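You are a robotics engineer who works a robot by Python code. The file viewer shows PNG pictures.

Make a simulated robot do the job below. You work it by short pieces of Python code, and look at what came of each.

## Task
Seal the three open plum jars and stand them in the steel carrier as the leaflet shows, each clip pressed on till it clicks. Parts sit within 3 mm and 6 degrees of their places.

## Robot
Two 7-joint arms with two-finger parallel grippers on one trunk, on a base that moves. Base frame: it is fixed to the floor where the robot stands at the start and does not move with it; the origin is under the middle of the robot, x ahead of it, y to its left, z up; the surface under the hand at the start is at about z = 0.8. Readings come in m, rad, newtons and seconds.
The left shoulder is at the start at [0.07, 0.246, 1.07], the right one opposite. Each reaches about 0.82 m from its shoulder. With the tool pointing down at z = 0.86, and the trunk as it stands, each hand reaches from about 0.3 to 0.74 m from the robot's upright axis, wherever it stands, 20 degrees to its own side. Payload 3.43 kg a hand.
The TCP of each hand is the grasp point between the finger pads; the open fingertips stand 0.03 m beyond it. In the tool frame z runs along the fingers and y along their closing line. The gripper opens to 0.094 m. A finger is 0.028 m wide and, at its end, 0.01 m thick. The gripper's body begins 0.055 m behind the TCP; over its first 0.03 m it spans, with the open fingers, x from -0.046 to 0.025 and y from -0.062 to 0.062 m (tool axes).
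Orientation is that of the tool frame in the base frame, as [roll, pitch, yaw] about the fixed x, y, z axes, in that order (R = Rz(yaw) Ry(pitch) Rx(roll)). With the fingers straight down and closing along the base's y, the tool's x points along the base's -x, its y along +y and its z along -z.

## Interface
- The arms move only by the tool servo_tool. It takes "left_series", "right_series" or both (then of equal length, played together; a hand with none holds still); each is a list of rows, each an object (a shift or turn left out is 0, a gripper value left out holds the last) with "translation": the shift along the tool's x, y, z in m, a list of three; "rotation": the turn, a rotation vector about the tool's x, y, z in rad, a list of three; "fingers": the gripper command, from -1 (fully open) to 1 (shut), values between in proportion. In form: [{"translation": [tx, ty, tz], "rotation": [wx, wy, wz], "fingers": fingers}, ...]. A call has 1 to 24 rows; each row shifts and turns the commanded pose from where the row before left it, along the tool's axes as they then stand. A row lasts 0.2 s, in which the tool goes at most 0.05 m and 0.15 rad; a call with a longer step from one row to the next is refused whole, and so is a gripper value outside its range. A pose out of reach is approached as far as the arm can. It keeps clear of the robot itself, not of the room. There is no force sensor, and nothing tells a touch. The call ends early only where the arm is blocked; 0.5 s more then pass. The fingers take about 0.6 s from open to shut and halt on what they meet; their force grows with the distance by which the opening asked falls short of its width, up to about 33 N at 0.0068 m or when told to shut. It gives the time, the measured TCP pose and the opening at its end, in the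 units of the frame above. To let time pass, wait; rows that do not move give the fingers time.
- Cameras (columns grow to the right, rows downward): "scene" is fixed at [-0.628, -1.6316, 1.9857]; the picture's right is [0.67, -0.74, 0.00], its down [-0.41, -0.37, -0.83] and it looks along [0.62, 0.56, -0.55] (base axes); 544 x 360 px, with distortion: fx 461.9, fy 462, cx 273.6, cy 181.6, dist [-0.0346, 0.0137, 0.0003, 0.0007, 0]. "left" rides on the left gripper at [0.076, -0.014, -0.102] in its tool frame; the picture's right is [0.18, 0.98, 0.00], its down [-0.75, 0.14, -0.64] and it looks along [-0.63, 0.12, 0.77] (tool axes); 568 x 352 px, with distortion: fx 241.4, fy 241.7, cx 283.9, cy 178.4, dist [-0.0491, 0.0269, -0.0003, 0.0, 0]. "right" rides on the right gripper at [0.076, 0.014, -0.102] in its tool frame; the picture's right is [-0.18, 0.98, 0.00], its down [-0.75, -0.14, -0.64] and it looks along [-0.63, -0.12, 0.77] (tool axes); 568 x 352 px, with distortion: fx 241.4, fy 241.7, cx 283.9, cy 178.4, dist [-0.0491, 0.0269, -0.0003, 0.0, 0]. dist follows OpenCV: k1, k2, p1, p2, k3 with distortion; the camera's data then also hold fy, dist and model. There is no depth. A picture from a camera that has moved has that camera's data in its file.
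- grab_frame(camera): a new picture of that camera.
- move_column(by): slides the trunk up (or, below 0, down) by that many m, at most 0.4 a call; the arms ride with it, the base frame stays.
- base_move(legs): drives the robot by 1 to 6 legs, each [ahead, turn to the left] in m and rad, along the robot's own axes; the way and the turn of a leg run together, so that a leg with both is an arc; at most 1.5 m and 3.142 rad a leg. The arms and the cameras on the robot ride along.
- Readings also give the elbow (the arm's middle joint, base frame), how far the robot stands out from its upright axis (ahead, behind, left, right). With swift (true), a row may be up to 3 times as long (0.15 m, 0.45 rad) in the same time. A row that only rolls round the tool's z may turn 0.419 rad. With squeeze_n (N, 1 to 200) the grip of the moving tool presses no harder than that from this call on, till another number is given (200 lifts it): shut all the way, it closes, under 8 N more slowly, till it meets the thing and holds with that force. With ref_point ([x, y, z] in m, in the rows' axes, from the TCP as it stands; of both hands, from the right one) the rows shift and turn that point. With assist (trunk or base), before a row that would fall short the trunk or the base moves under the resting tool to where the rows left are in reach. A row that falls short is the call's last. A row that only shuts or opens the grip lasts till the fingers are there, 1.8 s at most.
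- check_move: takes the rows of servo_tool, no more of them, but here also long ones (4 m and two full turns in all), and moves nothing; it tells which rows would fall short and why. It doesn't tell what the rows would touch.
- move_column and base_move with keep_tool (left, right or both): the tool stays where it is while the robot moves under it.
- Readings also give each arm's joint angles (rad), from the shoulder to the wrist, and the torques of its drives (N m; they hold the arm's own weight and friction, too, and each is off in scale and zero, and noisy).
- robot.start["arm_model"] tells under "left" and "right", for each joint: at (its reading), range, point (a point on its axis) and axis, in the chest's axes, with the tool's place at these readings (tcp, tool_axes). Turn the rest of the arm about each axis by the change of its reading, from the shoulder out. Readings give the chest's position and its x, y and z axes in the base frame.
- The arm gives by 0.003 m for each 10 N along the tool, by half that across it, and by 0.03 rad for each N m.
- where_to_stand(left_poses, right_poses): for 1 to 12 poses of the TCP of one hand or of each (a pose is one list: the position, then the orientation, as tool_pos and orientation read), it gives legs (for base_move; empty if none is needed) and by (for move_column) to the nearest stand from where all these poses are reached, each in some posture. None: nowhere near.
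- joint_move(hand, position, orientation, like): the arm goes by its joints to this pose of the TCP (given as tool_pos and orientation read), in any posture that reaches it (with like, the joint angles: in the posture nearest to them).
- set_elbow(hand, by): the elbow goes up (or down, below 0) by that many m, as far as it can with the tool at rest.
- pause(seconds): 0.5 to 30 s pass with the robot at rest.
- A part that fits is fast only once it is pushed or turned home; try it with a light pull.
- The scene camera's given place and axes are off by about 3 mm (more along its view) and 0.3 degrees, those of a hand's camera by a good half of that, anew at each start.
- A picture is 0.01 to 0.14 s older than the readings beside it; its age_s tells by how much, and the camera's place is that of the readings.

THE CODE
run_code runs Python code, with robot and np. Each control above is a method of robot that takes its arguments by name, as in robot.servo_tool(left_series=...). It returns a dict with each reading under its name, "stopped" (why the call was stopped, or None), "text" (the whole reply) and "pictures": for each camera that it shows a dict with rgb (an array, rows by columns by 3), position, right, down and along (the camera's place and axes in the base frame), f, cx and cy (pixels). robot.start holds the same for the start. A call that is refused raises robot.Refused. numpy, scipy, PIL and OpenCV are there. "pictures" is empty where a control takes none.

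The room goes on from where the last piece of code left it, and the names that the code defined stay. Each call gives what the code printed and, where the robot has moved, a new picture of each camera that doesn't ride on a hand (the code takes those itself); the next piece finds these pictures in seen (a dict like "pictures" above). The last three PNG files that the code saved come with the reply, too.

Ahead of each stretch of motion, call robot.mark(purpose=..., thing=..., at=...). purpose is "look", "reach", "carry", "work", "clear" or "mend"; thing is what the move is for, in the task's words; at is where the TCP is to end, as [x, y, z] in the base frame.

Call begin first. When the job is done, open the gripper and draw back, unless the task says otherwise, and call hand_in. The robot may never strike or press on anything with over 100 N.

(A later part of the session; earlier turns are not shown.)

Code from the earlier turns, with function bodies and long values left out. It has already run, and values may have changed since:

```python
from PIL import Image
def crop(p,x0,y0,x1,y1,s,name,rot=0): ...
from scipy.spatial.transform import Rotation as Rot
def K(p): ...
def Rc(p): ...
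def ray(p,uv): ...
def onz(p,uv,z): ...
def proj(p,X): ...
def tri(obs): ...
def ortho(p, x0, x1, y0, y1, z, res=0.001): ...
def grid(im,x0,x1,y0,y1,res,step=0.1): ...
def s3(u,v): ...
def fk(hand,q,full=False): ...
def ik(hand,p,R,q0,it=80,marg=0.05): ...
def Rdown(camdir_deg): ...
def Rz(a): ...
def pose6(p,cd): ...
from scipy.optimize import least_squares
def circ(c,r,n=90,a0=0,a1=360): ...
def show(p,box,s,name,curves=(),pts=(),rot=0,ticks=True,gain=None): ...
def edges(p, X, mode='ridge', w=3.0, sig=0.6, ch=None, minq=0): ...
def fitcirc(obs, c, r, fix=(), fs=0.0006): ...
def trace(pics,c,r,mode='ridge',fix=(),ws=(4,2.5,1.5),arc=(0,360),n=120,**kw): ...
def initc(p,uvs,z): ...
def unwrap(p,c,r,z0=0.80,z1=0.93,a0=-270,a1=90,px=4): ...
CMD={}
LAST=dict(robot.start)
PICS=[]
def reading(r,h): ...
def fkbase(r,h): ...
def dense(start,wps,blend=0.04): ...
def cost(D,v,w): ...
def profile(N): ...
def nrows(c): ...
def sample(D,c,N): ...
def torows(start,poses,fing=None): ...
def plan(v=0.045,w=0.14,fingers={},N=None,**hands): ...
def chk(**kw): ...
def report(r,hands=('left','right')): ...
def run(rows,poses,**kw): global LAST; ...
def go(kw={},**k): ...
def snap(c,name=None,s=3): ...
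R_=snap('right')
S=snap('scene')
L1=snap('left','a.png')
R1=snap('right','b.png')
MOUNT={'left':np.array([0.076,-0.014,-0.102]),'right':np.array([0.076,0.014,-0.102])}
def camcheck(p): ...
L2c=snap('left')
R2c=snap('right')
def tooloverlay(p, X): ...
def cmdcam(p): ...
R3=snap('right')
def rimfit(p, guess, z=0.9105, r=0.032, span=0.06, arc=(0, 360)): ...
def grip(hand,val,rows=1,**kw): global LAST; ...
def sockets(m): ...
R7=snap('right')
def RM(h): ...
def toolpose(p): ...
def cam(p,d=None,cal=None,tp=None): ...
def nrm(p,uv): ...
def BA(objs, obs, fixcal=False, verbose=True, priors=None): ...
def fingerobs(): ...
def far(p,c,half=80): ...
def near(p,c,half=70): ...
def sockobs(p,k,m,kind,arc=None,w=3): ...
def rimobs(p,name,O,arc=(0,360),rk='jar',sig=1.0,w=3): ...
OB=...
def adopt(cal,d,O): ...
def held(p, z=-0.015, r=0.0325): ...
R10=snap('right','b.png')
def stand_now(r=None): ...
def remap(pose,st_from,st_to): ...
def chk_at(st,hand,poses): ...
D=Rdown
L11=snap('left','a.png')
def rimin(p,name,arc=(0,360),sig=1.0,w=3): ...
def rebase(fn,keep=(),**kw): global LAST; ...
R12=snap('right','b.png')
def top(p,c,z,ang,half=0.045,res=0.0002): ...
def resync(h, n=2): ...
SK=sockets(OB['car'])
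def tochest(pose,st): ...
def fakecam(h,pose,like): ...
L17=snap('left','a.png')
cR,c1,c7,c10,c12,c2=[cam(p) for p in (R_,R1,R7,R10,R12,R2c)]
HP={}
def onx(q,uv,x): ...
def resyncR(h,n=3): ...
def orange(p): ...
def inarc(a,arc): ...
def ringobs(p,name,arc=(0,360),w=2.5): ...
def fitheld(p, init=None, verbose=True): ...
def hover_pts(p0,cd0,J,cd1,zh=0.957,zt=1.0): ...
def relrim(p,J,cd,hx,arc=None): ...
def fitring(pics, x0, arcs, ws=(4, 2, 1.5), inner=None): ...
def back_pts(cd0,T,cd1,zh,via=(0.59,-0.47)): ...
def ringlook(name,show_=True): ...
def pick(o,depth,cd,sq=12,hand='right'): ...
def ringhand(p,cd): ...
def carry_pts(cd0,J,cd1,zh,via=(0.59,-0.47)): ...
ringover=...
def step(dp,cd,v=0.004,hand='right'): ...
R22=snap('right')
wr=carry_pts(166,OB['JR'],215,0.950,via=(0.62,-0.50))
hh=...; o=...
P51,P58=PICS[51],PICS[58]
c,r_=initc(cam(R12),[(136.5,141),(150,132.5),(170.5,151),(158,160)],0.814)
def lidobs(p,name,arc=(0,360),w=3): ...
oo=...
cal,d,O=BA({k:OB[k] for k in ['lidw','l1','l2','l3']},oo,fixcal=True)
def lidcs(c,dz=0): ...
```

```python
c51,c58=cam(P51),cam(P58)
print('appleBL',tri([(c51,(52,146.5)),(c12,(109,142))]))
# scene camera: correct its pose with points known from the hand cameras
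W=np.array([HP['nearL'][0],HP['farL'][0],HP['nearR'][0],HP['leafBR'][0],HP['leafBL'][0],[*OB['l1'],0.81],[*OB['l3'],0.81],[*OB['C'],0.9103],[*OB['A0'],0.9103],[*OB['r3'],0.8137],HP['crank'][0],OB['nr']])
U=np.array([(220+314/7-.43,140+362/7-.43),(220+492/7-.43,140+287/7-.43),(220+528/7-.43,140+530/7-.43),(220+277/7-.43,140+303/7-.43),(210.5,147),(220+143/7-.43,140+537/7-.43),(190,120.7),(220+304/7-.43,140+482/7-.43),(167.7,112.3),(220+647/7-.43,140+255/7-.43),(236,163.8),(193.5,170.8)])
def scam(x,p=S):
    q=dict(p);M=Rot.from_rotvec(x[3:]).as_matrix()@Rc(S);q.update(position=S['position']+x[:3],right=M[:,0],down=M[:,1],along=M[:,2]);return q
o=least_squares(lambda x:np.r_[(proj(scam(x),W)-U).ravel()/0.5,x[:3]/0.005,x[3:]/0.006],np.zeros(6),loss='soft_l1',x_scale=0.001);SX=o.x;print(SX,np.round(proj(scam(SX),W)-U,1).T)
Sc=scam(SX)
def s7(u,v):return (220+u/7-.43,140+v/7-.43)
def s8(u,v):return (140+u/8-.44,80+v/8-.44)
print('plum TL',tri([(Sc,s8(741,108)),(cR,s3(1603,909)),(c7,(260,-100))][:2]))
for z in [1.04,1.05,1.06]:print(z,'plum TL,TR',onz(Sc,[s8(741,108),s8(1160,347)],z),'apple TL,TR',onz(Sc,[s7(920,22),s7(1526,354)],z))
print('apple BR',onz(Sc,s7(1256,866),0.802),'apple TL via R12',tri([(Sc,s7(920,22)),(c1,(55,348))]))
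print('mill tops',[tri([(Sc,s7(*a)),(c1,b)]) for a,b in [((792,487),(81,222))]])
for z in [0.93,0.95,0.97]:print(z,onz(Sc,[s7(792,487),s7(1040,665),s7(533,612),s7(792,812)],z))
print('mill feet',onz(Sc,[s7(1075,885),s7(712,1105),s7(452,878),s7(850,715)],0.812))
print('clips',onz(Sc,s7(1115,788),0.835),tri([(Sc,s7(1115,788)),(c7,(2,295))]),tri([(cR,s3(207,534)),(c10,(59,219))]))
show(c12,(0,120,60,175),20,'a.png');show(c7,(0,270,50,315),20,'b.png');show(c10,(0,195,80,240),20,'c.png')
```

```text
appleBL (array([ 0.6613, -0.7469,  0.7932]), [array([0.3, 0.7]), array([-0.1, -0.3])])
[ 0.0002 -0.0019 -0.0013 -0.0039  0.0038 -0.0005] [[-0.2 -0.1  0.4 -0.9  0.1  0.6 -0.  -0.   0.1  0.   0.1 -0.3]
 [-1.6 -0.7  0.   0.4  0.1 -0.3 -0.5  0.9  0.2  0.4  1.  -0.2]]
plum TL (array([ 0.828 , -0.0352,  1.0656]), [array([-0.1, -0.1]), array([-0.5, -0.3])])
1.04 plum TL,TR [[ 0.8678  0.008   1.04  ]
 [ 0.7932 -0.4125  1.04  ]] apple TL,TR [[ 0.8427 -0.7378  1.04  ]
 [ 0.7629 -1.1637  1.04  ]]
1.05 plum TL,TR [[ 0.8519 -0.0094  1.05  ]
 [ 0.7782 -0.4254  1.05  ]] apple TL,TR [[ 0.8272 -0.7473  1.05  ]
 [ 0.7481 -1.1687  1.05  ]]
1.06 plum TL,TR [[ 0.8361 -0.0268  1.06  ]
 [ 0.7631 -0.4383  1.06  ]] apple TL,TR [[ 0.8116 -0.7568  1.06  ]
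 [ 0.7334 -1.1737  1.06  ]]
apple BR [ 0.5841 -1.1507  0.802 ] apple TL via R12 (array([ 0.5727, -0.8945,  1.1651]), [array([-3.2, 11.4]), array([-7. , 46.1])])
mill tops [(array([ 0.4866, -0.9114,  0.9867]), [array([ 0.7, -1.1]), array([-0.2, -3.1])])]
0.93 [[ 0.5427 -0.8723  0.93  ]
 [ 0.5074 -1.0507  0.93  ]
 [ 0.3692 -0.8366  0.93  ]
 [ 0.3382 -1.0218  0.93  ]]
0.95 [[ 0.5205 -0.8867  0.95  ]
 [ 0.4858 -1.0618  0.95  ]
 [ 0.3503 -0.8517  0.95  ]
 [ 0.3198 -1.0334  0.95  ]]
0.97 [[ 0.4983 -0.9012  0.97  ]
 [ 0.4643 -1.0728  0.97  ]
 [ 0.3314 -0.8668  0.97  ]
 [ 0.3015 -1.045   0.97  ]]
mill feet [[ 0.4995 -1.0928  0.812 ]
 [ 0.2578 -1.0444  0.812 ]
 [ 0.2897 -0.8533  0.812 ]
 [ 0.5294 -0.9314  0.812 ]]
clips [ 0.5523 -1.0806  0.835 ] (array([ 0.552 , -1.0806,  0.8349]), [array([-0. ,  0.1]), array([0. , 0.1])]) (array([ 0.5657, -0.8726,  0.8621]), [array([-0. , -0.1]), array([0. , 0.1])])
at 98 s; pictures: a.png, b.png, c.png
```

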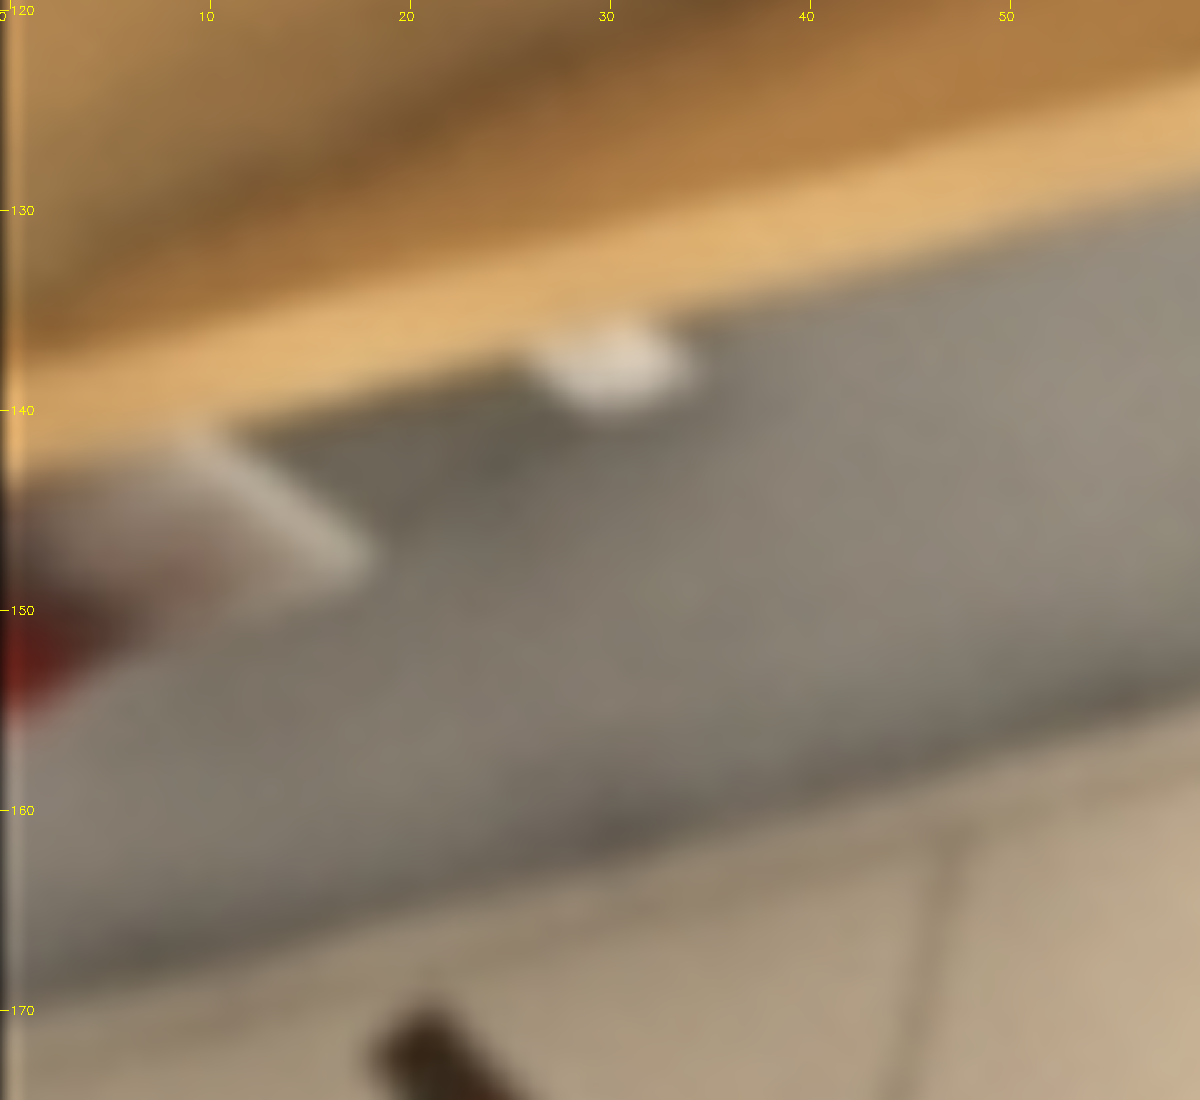

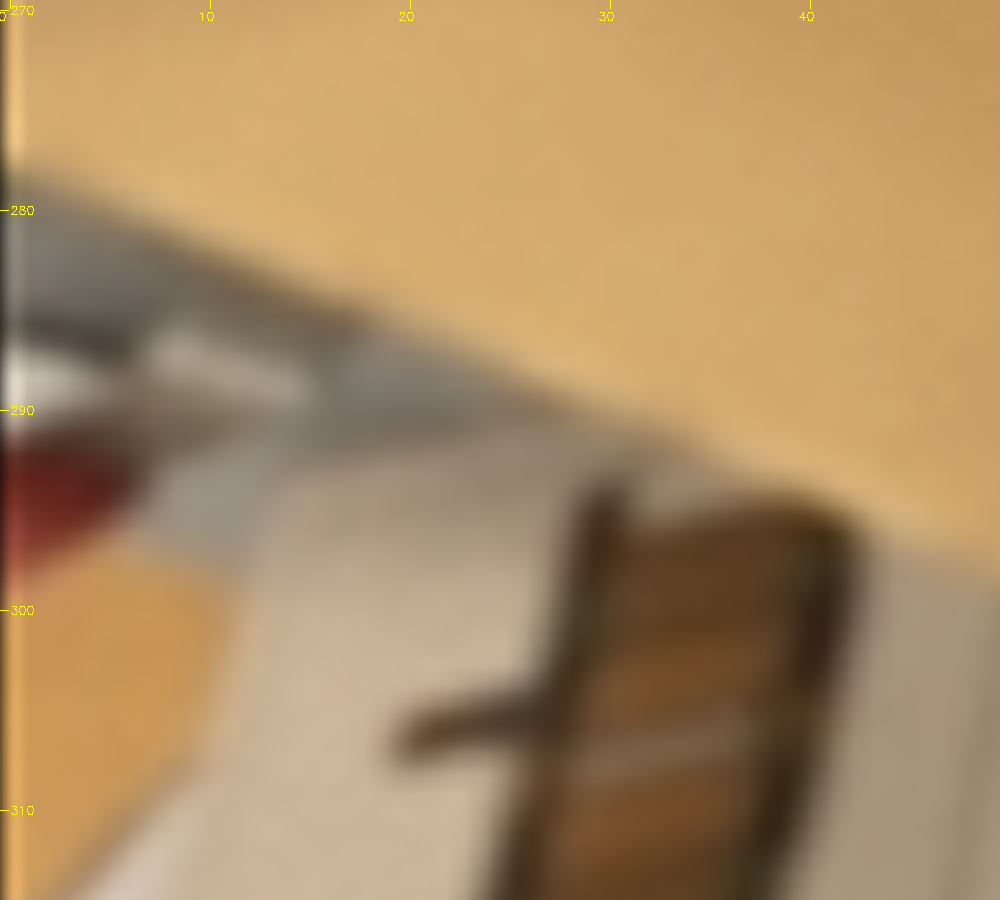

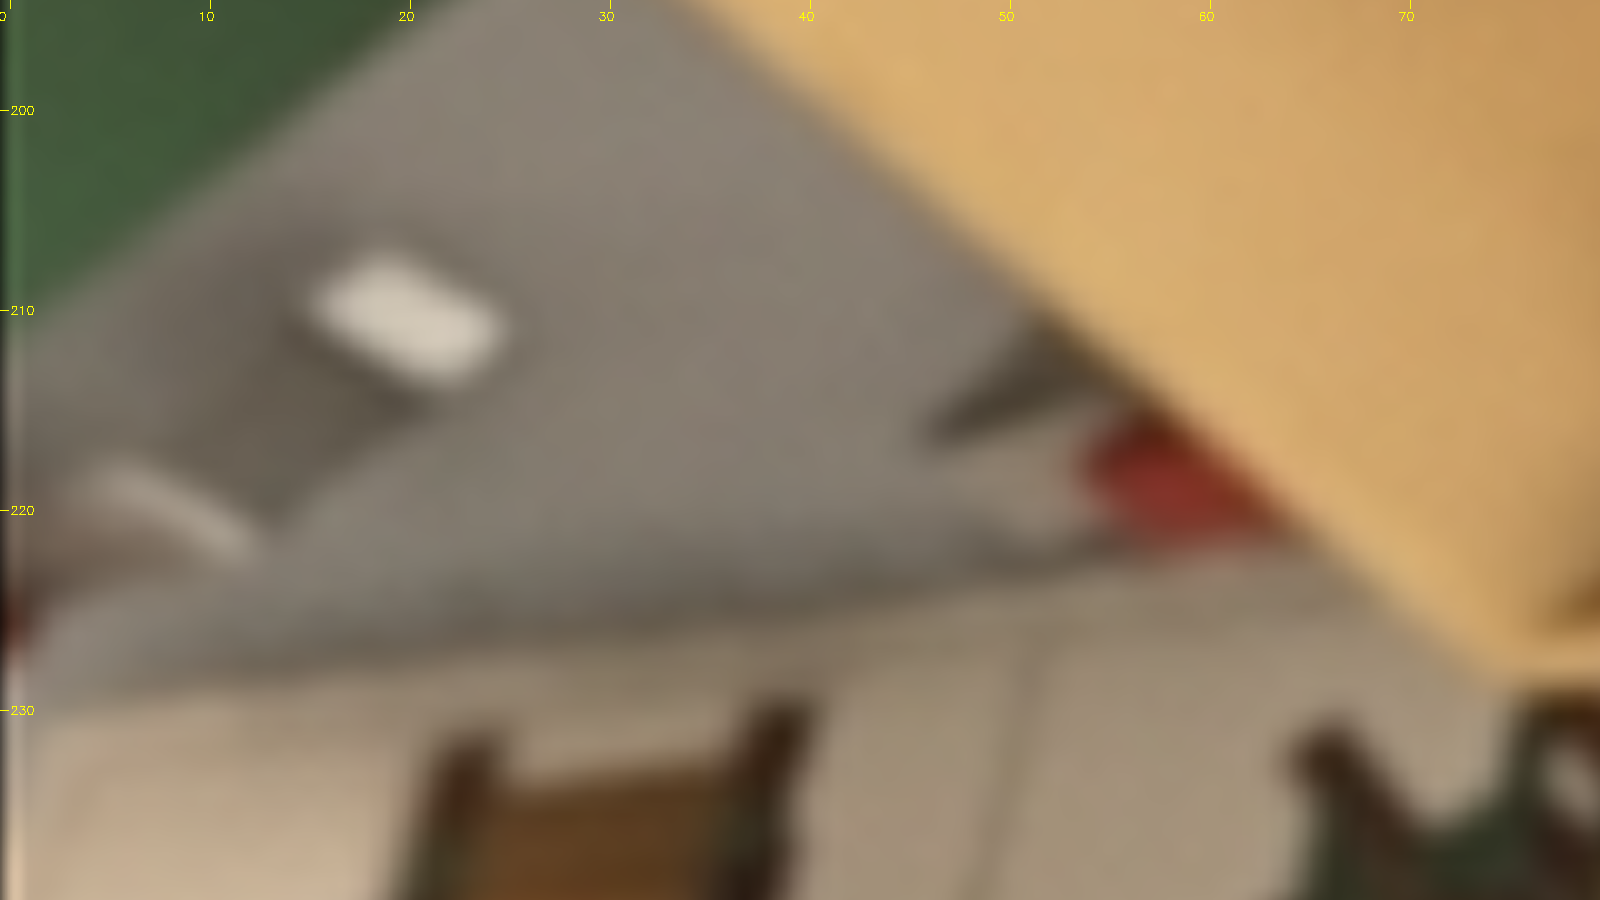

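```python
from scipy.spatial import cKDTree
def quad(a,b,c,d,s=0.005):
    a,b,c,d=map(np.array,(a,b,c,d));n=int(max(np.linalg.norm(b-a),np.linalg.norm(c-d))/s)+2;m=int(max(np.linalg.norm(d-a),np.linalg.norm(c-b))/s)+2
    U,V=np.meshgrid(np.linspace(0,1,n),np.linspace(0,1,m));U=U.ravel()[:,None];V=V.ravel()[:,None]
    return (1-V)*((1-U)*a+U*b)+V*((1-U)*d+U*c)
def prism(c4,z0,z1):
    T=[np.r_[c[:2],z1] for c in c4];B=[np.r_[c[:2],z0] for c in c4]
    return np.vstack([quad(*T)]+[quad(B[i],B[(i+1)%4],T[(i+1)%4],T[i]) for i in range(4)])
OBST={'plumleaf':quad((0.688,-0.003,0.802),(0.613,-0.415,0.802),(0.761,-0.442,1.063),(0.835,-0.030,1.063)),
 'appleleaf':quad((0.658,-0.74,0.802),(0.584,-1.151,0.802),(0.732,-1.178,1.063),(0.806,-0.767,1.063)),
 'hopper':prism([(0.488,-0.5705),(0.6157,-0.5988),(0.573,-0.798),(0.446,-0.771)],0.87,0.905),
 'mill':prism([(0.487,-0.905),(0.453,-1.085),(0.285,-1.055),(0.318,-0.872)],0.80,0.988),
 'millfeet':prism([(0.535,-0.90),(0.4995,-1.095),(0.2578,-1.047),(0.2897,-0.853)],0.80,0.815),
 'rollers':prism([(0.69,0.20),(0.862,0.145),(0.835,0.02),(0.665,0.06)],0.80,0.885),
 'jars':prism([(0.538,0.20),(0.628,0.186),(0.578,-0.118),(0.489,-0.104)],0.90,0.924),
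 'crank':prism([(0.567,-0.30),(0.587,-0.30),(0.587,-0.322),(0.567,-0.322)],0.80,0.877),
 'tray':prism([(0.44,-0.19),(0.55,-0.21),(0.51,-0.45),(0.38,-0.43)],0.80,0.84)}
def boxd(X,lo,hi):
    d=np.maximum(np.maximum(lo-X,X-hi),0);return np.linalg.norm(d,axis=1)-0*(d.sum(1)==0)
def segd(X,a,b):
    t=np.clip((X-a)@(b-a)/max((b-a)@(b-a),1e-9),0,1);return np.linalg.norm(X-a-t[:,None]*(b-a),axis=1)
def clear(hand,pose,opening=0.094,q=None,st=None,skip=()):
    p,R=np.array(pose[0],float),pose[1];w=opening/2;out={}
    if q is not None:
        _,_,pts,_=fk(hand,q,True);pts=pts@Rz(np.radians(st[2])).T+[st[0],st[1],1.07+st[3]]
    for n,X in OBST.items():
        if n in skip:continue
        T=(X-p)@R;T2=T*[1,1,1];T2[:,1]=np.abs(T2[:,1]);ds={}
        ds['tip']=boxd(T2,np.array([-0.014,w,0.005]),np.array([0.014,w+0.010,0.031])).min()
        ds['finger']=boxd(T2,np.array([-0.015,w,-0.055]),np.array([0.015,w+0.0155,0.007])).min()
        ds['body']=boxd(T2,np.array([-0.046,0,-0.115]),np.array([0.028,max(0.050,w+0.016),-0.055])).min()
        ds['cam']=(segd(T,MOUNT[hand]+[0.008,0,-0.010],np.array([0.02,0,-0.13]))-0.027).min()
        ds['wrist']=min((segd(T,np.array([0,0,-0.115]),np.array([0,0,-0.15]))-0.038).min(),(np.linalg.norm(T-[0,0,-0.19],axis=1)-0.052).min())
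        if q is not None:
            ds['fore']=(segd(X,pts[3],pts[5])-0.045).min();ds['elbow']=(np.linalg.norm(X-pts[3],axis=1)-0.068).min();ds['upper']=(segd(X,pts[1],pts[3])-0.055).min()
        k=min(ds,key=ds.get);out[n]=(ds[k],k)
    n=min(out,key=lambda n:out[n][0]);return out[n][0],n,out[n][1]
def sim(hand,wps,st=None,q0=None,start=None,opening=0.094,skip=(),every=1,verbose=True):
    st=stand_now() if st is None else np.array(st,float);q=np.array(LAST[hand+'_joint angles'] if q0 is None else q0)
    Dn=dense(start or CMD[hand],wps);c=cost(Dn,0.02,0.08);ps=sample(Dn,c,max(nrows(c[-1]),2));worst=(9,);emax=0;Q=[]
    for k,ps_ in enumerate(ps):
        q,e=ik(hand,*tochest(ps_,st),q,marg=0.02);emax=max(emax,e);Q.append(q)
        if k%every==0 or k==len(ps)-1:
            d=clear(hand,ps_,opening,q,st,skip)
            if d[0]<worst[0]:worst=(*d,np.round(ps_[0],3))
    if verbose:print('min clear %.3f'%worst[0],worst[1:],'ik err %.4f'%emax,'q end',np.round(q,2))
    return q,worst,emax
for cd in [60,80,100,120,140,170,200,230,260]:
    print(cd,'l2',clear('right',([*OB['l2'],0.8325],D(cd))),'l1',clear('right',([*OB['l1'],0.8325],D(cd))))
```

```text
60 l2 (np.float64(0.01850518309149631), 'appleleaf', 'body') l1 (np.float64(0.044657379509644074), 'hopper', 'body')
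80 l2 (np.float64(0.035817819008552486), 'hopper', 'body') l1 (np.float64(0.04390599926113698), 'hopper', 'body')
100 l2 (np.float64(0.03093965244976178), 'hopper', 'body') l1 (np.float64(0.032751846244118706), 'hopper', 'body')
120 l2 (np.float64(0.02702244536543905), 'appleleaf', 'body') l1 (np.float64(0.03831325573533318), 'hopper', 'body')
140 l2 (np.float64(0.009587857552896288), 'appleleaf', 'body') l1 (np.float64(0.04027612823579951), 'tray', 'finger')
170 l2 (np.float64(0.01537738300033534), 'hopper', 'cam') l1 (np.float64(0.03869931031468793), 'tray', 'finger')
200 l2 (np.float64(0.01696173183771202), 'appleleaf', 'body') l1 (np.float64(0.03602961713227949), 'hopper', 'body')
230 l2 (np.float64(0.027484419084774572), 'appleleaf', 'body') l1 (np.float64(0.03965940671309309), 'hopper', 'body')
260 l2 (np.float64(0.028549429257389087), 'appleleaf', 'cam') l1 (np.float64(0.04447244481974262), 'hopper', 'body')
at 98 s; pictures: none, as the robot has not moved
```

```python
resync('left',6);resyncR('left',6)
p0=CMD['right'][0]
wr=[([p0[0],p0[1],0.99],D(215),0.03),([0.53,-0.28,1.0],D(195),0.08),([0.42,-0.50,0.985],D(172),0.06),([*OB['l1'],0.93],D(170),0.03),([*OB['l1'],0.862],D(170))]
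wl=[([*OB['l3'],0.95],D(120),0.05),([*OB['l3'],0.862],D(120))]
sim('right',wr+[([*OB['l1'],0.8325],D(170))],skip=('jars',));sim('left',wl+[([*OB['l3'],0.8325],D(120))])
chk(right=wr+[([*OB['l1'],0.8325],D(170))],left=wl+[([*OB['l3'],0.8325],D(120))],v=0.05)
```

```text
resync [-0.1  1.4  0.3]
resyncR [ 0.0013  0.0036 -0.0028]
min clear 0.039 ('tray', 'finger', array([ 0.385, -0.533,  0.839])) ik err 0.0124 q end [ 1.87  2.55  1.28  2.38 -1.13 -2.06  0.64]
min clear 0.058 ('rollers', 'body', array([0.805, 0.306, 0.832])) ik err 0.0002 q end [ 1.88  1.07  1.03  1.6  -0.97 -1.56 -0.02]
16 rows: right hand would fall short: row 8 (row 8: joint 4 at its end (1 is at the shoulder); short by 0.036 m and 0.052 rad; another posture of the arm reaches the last pose; with assist the robot looks for a place from which the rows are in reach)
at 98 s; pictures: scene
```

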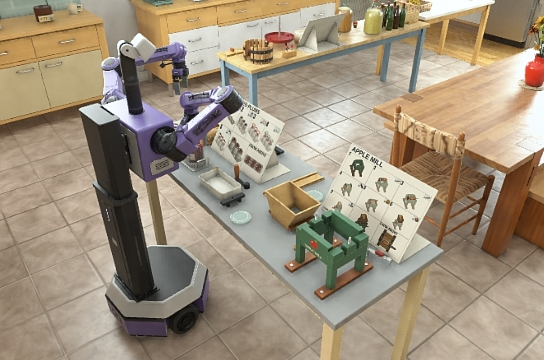

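```python
def okchk(**kw):
    rows,poses=plan(**kw);N=len(list(rows.values())[0])
    if N>24: rows,poses=plan(**{**kw,'v':kw.get('v',0.045)*N/22,'w':kw.get('w',0.14)*N/22})
    t=robot.check_move(**{h+'_series':rows[h][:24] for h in rows})['text'];print(N,'rows:',t);return t.startswith('every')
wr=[([p0[0],p0[1],0.99],D(215),0.03),([0.565,-0.29,1.005],D(195),0.08),([0.505,-0.48,0.995],D(175),0.07),([*OB['l1'],0.965],D(165),0.04),([*OB['l1'],0.862],D(165))]
sim('right',wr+[([*OB['l1'],0.8325],D(165))],skip=('jars',))
if okchk(right=wr+[([*OB['l1'],0.8325],D(165))],left=wl+[([*OB['l3'],0.8325],D(120))]):
    robot.mark(purpose='reach',thing='glass lids',at=[*OB['l1'],0.8325])
    r=go(right=wr,left=wl)
    def lidfit(p,c,z,arc=(0,360),ws=(5,3,1.5)):
        x,e,o=trace([cam(p)],[*c[:2],z],0.0298,ws=ws,fix='r',arc=arc,sig=0.8,ch=[1,0,0])
        t,Rr=cam(p)['tool'];print(p['cam'],'lid',x,round(e*1e3,2),'lid-tool mm',np.round((x[:3]-t)*1e3,1),'in tool',np.round(Rr.T@(x[:3]-t)*1e3,1));return x[:3],x[:3]-t
    pr,pl=snap('right'),snap('left')
    xr,orr=lidfit(pr,OB['l1'],0.81);xl,ol=lidfit(pl,OB['l3'],0.81)
    show(cam(pr),(0,0,568,352),3,'a.png',[circ(xr,0.0298)]);show(cam(pl),(0,0,568,352),3,'b.png',[circ(xl,0.0298)]);print(LAST['right_elbow'])
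```

```text
min clear 0.038 ('tray', 'finger', array([ 0.385, -0.533,  0.839])) ik err 0.0002 q end [ 1.87  2.55  1.28  2.38 -1.13 -2.06  0.73]
18 rows: every row is in reach
right t 102.0 pos [ 0.385  -0.5327  0.8627] err mm [-0.1  0.7  0.7] fk [-0.6  0.5  1.6] rot [0.    0.006 0.001] open 0.0939 q [2.019, 2.557, 1.33, 2.393, -0.935, -2.36, 0.902]
left t 102.0 pos [0.8059 0.3052 0.863 ] err mm [ 0.8 -0.4  1. ] fk [ 0.3 -0.4  1.3] rot [ 0.001 -0.008 -0.001] open 0.0941 q [1.937, 1.079, 1.049, 1.62, -0.922, -1.632, 0.007]
pic 64 right
pic 65 left
right lid [ 0.3858 -0.5337  0.8107  0.0298] 0.07 lid-tool mm [  0.9  -0.9 -52.1] in tool [-1.4 -0.6 52.1]
left lid [0.8057 0.3054 0.8102 0.0298] 0.07 lid-tool mm [  0.3   0.  -52.2] in tool [-0.   0.  52.2]
[0.0779, -0.4279, 0.9664]
at 102 s; pictures: scene, a.png, b.png
```

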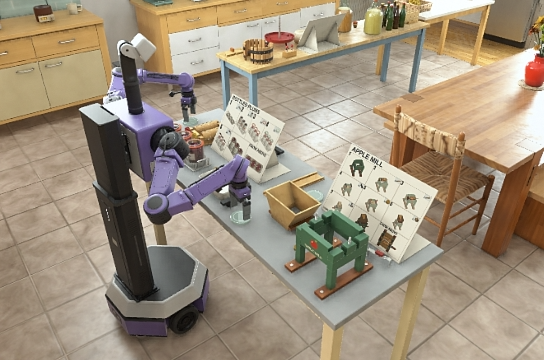

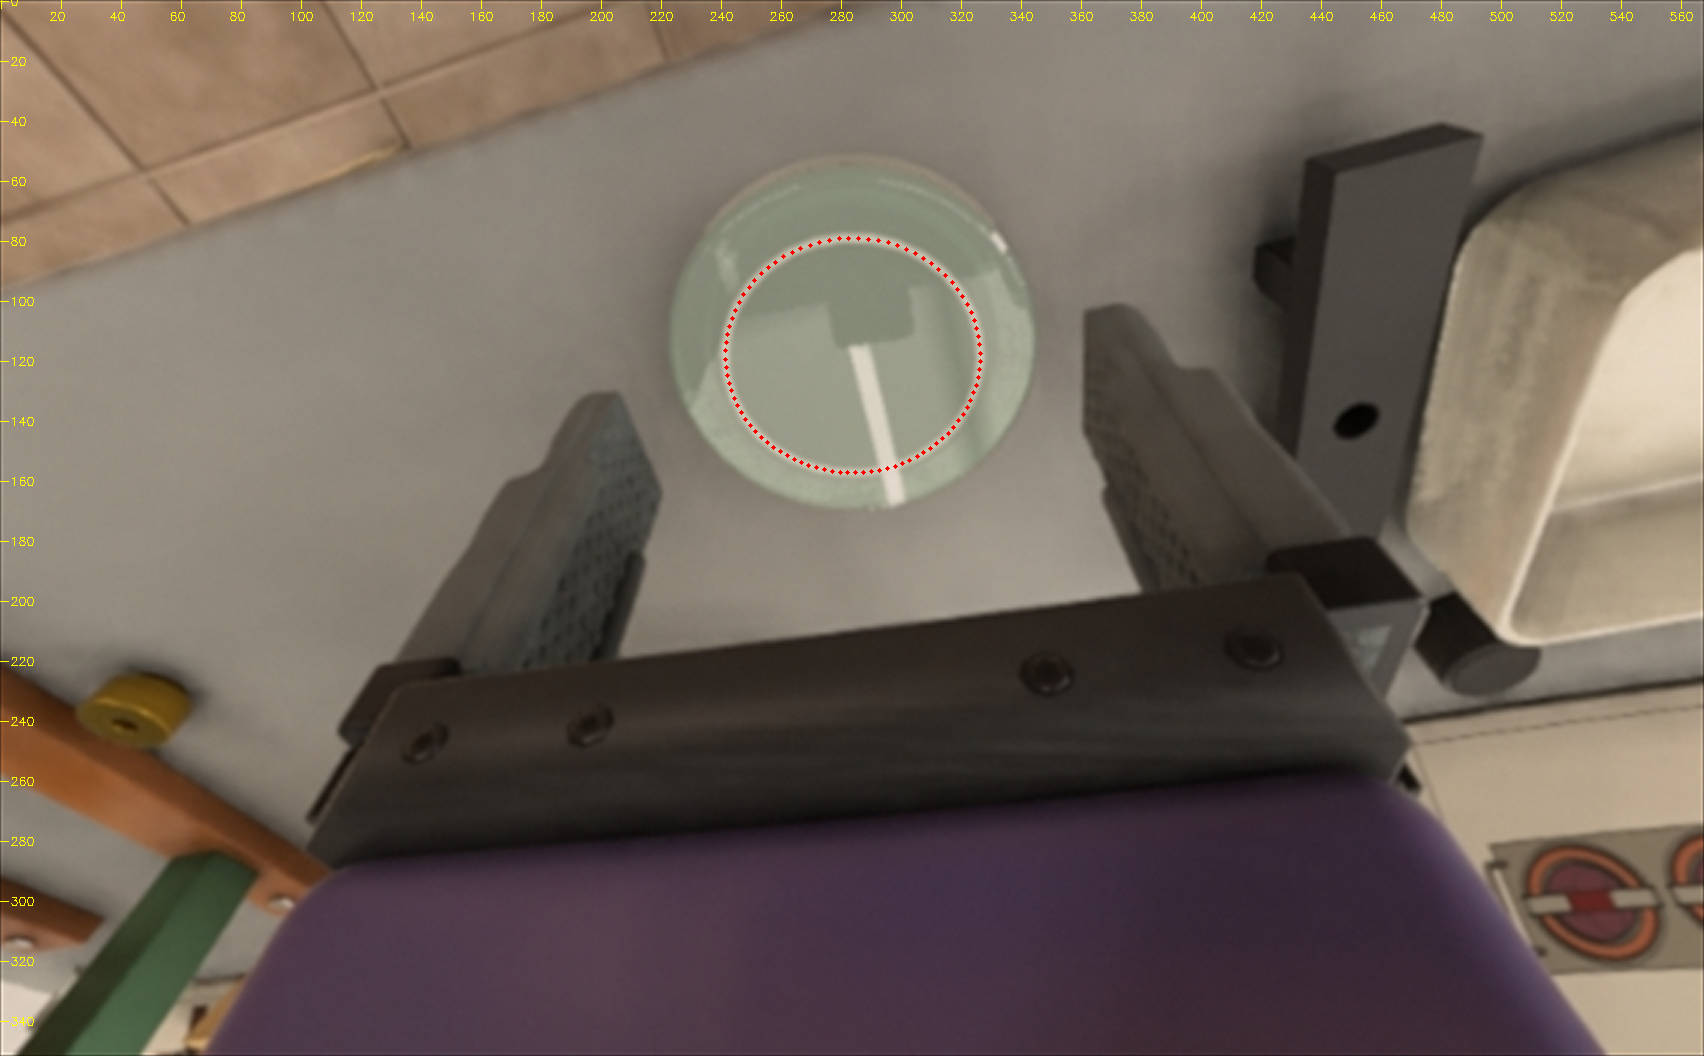

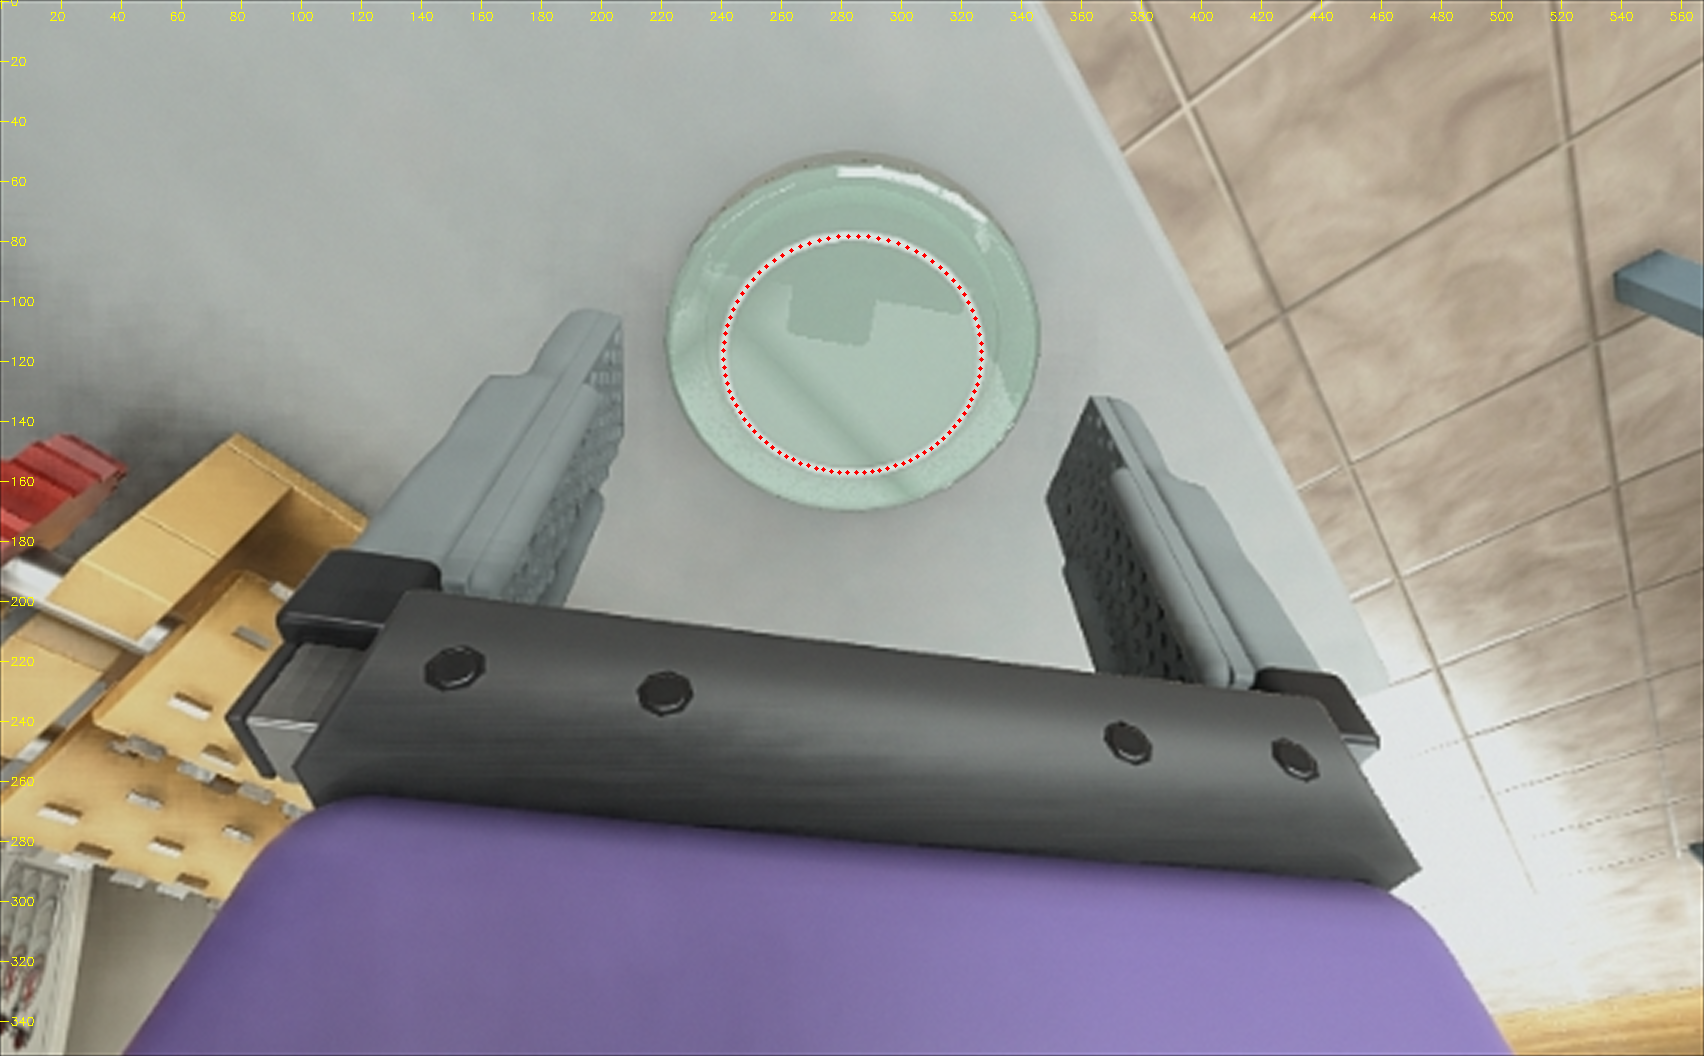

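```python
CMD['left']=(CMD['left'][0],Rot.from_rotvec([0,-0.005,0]).as_matrix()@CMD['left'][1])
CMD['right']=(CMD['right'][0],Rot.from_rotvec([0,0.002,0]).as_matrix()@CMD['right'][1])
tr_=CMD['right'][0]+orr+[0,0,0.0224];tl_=CMD['left'][0]+ol+[0,0,0.0224]
r=go(right=[([tr_[0],tr_[1],0.855],D(165),0.003),(tr_,D(165))],left=[([tl_[0],tl_[1],0.855],D(120),0.003),(tl_,D(120))],v=0.013)
r=grip(['left','right'],1,squeeze_n=20)
pr,pl=snap('right'),snap('left')
xr,orr=lidfit(pr,OB['l1'],0.81);xl,ol=lidfit(pl,OB['l3'],0.81)
Image.fromarray(np.hstack([show(cam(pl),(180,50,390,210),4,None,[circ(xl,0.0298,40)]),show(cam(pr),(180,50,390,210),4,None,[circ(xr,0.0298,40)])])).save('a.png')
```

```text
right t 103.4 pos [ 0.3849 -0.5345  0.8323] err mm [-1.1 -0.1  0. ] fk [-0.3  0.9  0.8] rot [0.    0.006 0.001] open 0.0939 q [1.941, 2.559, 1.253, 2.375, -1.122, -2.135, 0.757]
left t 103.4 pos [0.8072 0.3053 0.8318] err mm [ 1.8 -0.3 -0.4] fk [ 0.7 -0.8  0.4] rot [ 0.001  0.006 -0.001] open 0.0941 q [1.85, 1.063, 1.068, 1.593, -0.97, -1.573, -0.019]
left t 103.9 pos [0.8071 0.3052 0.8317] err mm [ 1.7 -0.4 -0.5] fk [ 0.6 -0.8  0.5] rot [ 0.001  0.006 -0.001] open 0.0867 q [1.85, 1.063, 1.068, 1.593, -0.97, -1.573, -0.019]
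right t 103.9 pos [ 0.3849 -0.5346  0.8321] err mm [-1.1 -0.2 -0.2] fk [-0.2  0.7  0.4] rot [-0.001  0.004 -0.001] open 0.0862 q [1.943, 2.559, 1.251, 2.374, -1.124, -2.135, 0.757]
pic 66 right
pic 67 left
right lid [ 0.3848 -0.5336  0.8109  0.0298] 0.07 lid-tool mm [ -0.5   0.1 -21.6] in tool [ 0.4  0.  21.6]
left lid [0.8061 0.3058 0.8105 0.0298] 0.08 lid-tool mm [ -0.2   0.4 -21.8] in tool [ 0.4  0.1 21.8]
at 104 s; pictures: scene, a.png
```

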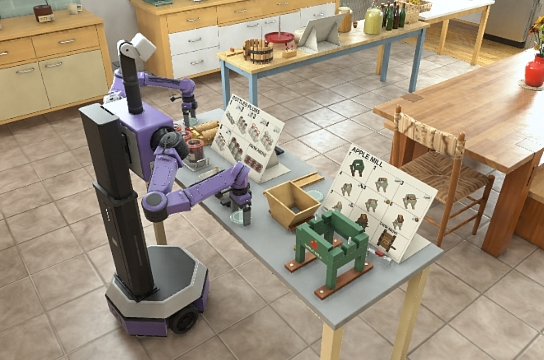

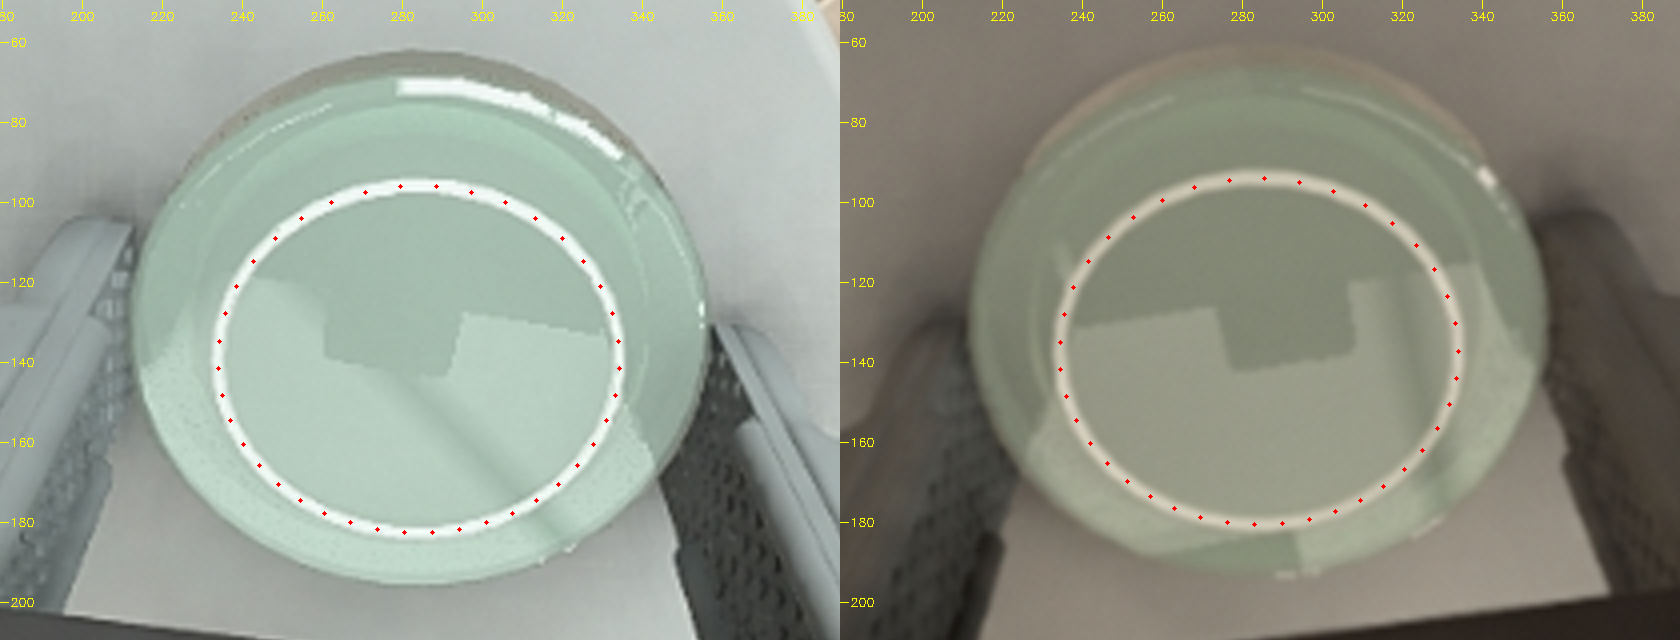

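```python
CMD['left']=(CMD['left'][0]+[0.001,-0.0005,0],Rot.from_rotvec([0,0.003,0]).as_matrix()@CMD['left'][1])
JL,JM,JR=OB['JL'],OB['JM'],OB['JR']
def dirv(a): return np.array([np.cos(np.radians(a)),np.sin(np.radians(a))])
p0=CMD['right'][0];p1=CMD['left'][0]
tR=JR-0.0004*dirv(215);tL=JL-0.0004*dirv(120)
wr=[([p0[0],p0[1],0.965],D(165),0.04),([0.505,-0.48,0.995],D(175),0.07),([0.565,-0.29,1.0],D(195),0.08),([tR[0],tR[1]-0.01,0.993],D(215),0.025),([*tR,0.956],D(215))]
wl=[([p1[0]-0.005,p1[1],0.97],D(120),0.06),([tL[0]+0.01,tL[1]+0.008,0.995],D(120),0.03),([*tL,0.956],D(120))]
sim('right',wr,skip=('jars',));sim('left',wl,skip=('jars',))
if okchk(right=wr+[([*tR,0.943],D(215))],left=wl+[([*tL,0.943],D(120))]):
    robot.mark(purpose='carry',thing='glass lids',at=[*tR,0.944])
    r=go(right=wr,left=wl,v=0.042)
    pr,pl=snap('right'),snap('left')
    xr,orr=lidfit(pr,cam(pr)['tool'][0],0.9345,ws=(3,1.5));xl,ol=lidfit(pl,cam(pl)['tool'][0],0.9345,ws=(3,1.5))
    show(cam(pr),(190,10,380,205),7,'a.png',[circ([*JR,0.9172],0.0325,40),circ([*JR,0.9114],0.0438,40),circ(SK[2],0.0483,40)])
    show(cam(pl),(190,10,380,205),7,'b.png',[circ([*JL,0.9172],0.0325,40),circ([*JL,0.9114],0.0438,40),circ(SK[0],0.0483,40)])
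```

```text
min clear 0.038 ('tray', 'finger', array([ 0.386, -0.534,  0.84 ])) ik err 0.0001 q end [ 1.45  0.45  1.9   2.25 -0.6  -2.36  1.97]
min clear 0.059 ('rollers', 'body', array([0.806, 0.305, 0.84 ])) ik err 0.0001 q end [ 2.33  1.12  1.11  2.47 -0.64 -1.78  0.85]
18 rows: every row is in reach
right t 108.3 pos [ 0.5414 -0.0666  0.957 ] err mm [-0.4 -1.2  1. ] fk [-0.   0.5  2. ] rot [ 0.004  0.001 -0.   ] open 0.0861 q [1.508, 0.468, 1.871, 2.246, -0.609, -2.283, 1.918]
left t 108.3 pos [0.5757 0.1458 0.9562] err mm [-0.7 -1.3  0.2] fk [-0.   0.1  0.8] rot [ 0.    -0.001 -0.001] open 0.0865 q [2.356, 1.114, 1.091, 2.471, -0.628, -1.777, 0.846]
pic 68 right
pic 69 left
right lid [ 0.5417 -0.0658  0.9359  0.0298] 0.08 lid-tool mm [ -0.4  -0.1 -21.4] in tool [ 0.4  0.1 21.4]
left lid [0.5762 0.1477 0.9345 0.0298] 0.09 lid-tool mm [ -0.    0.4 -21.7] in tool [ 0.3  0.1 21.7]
at 108 s; pictures: scene, a.png, b.png
```

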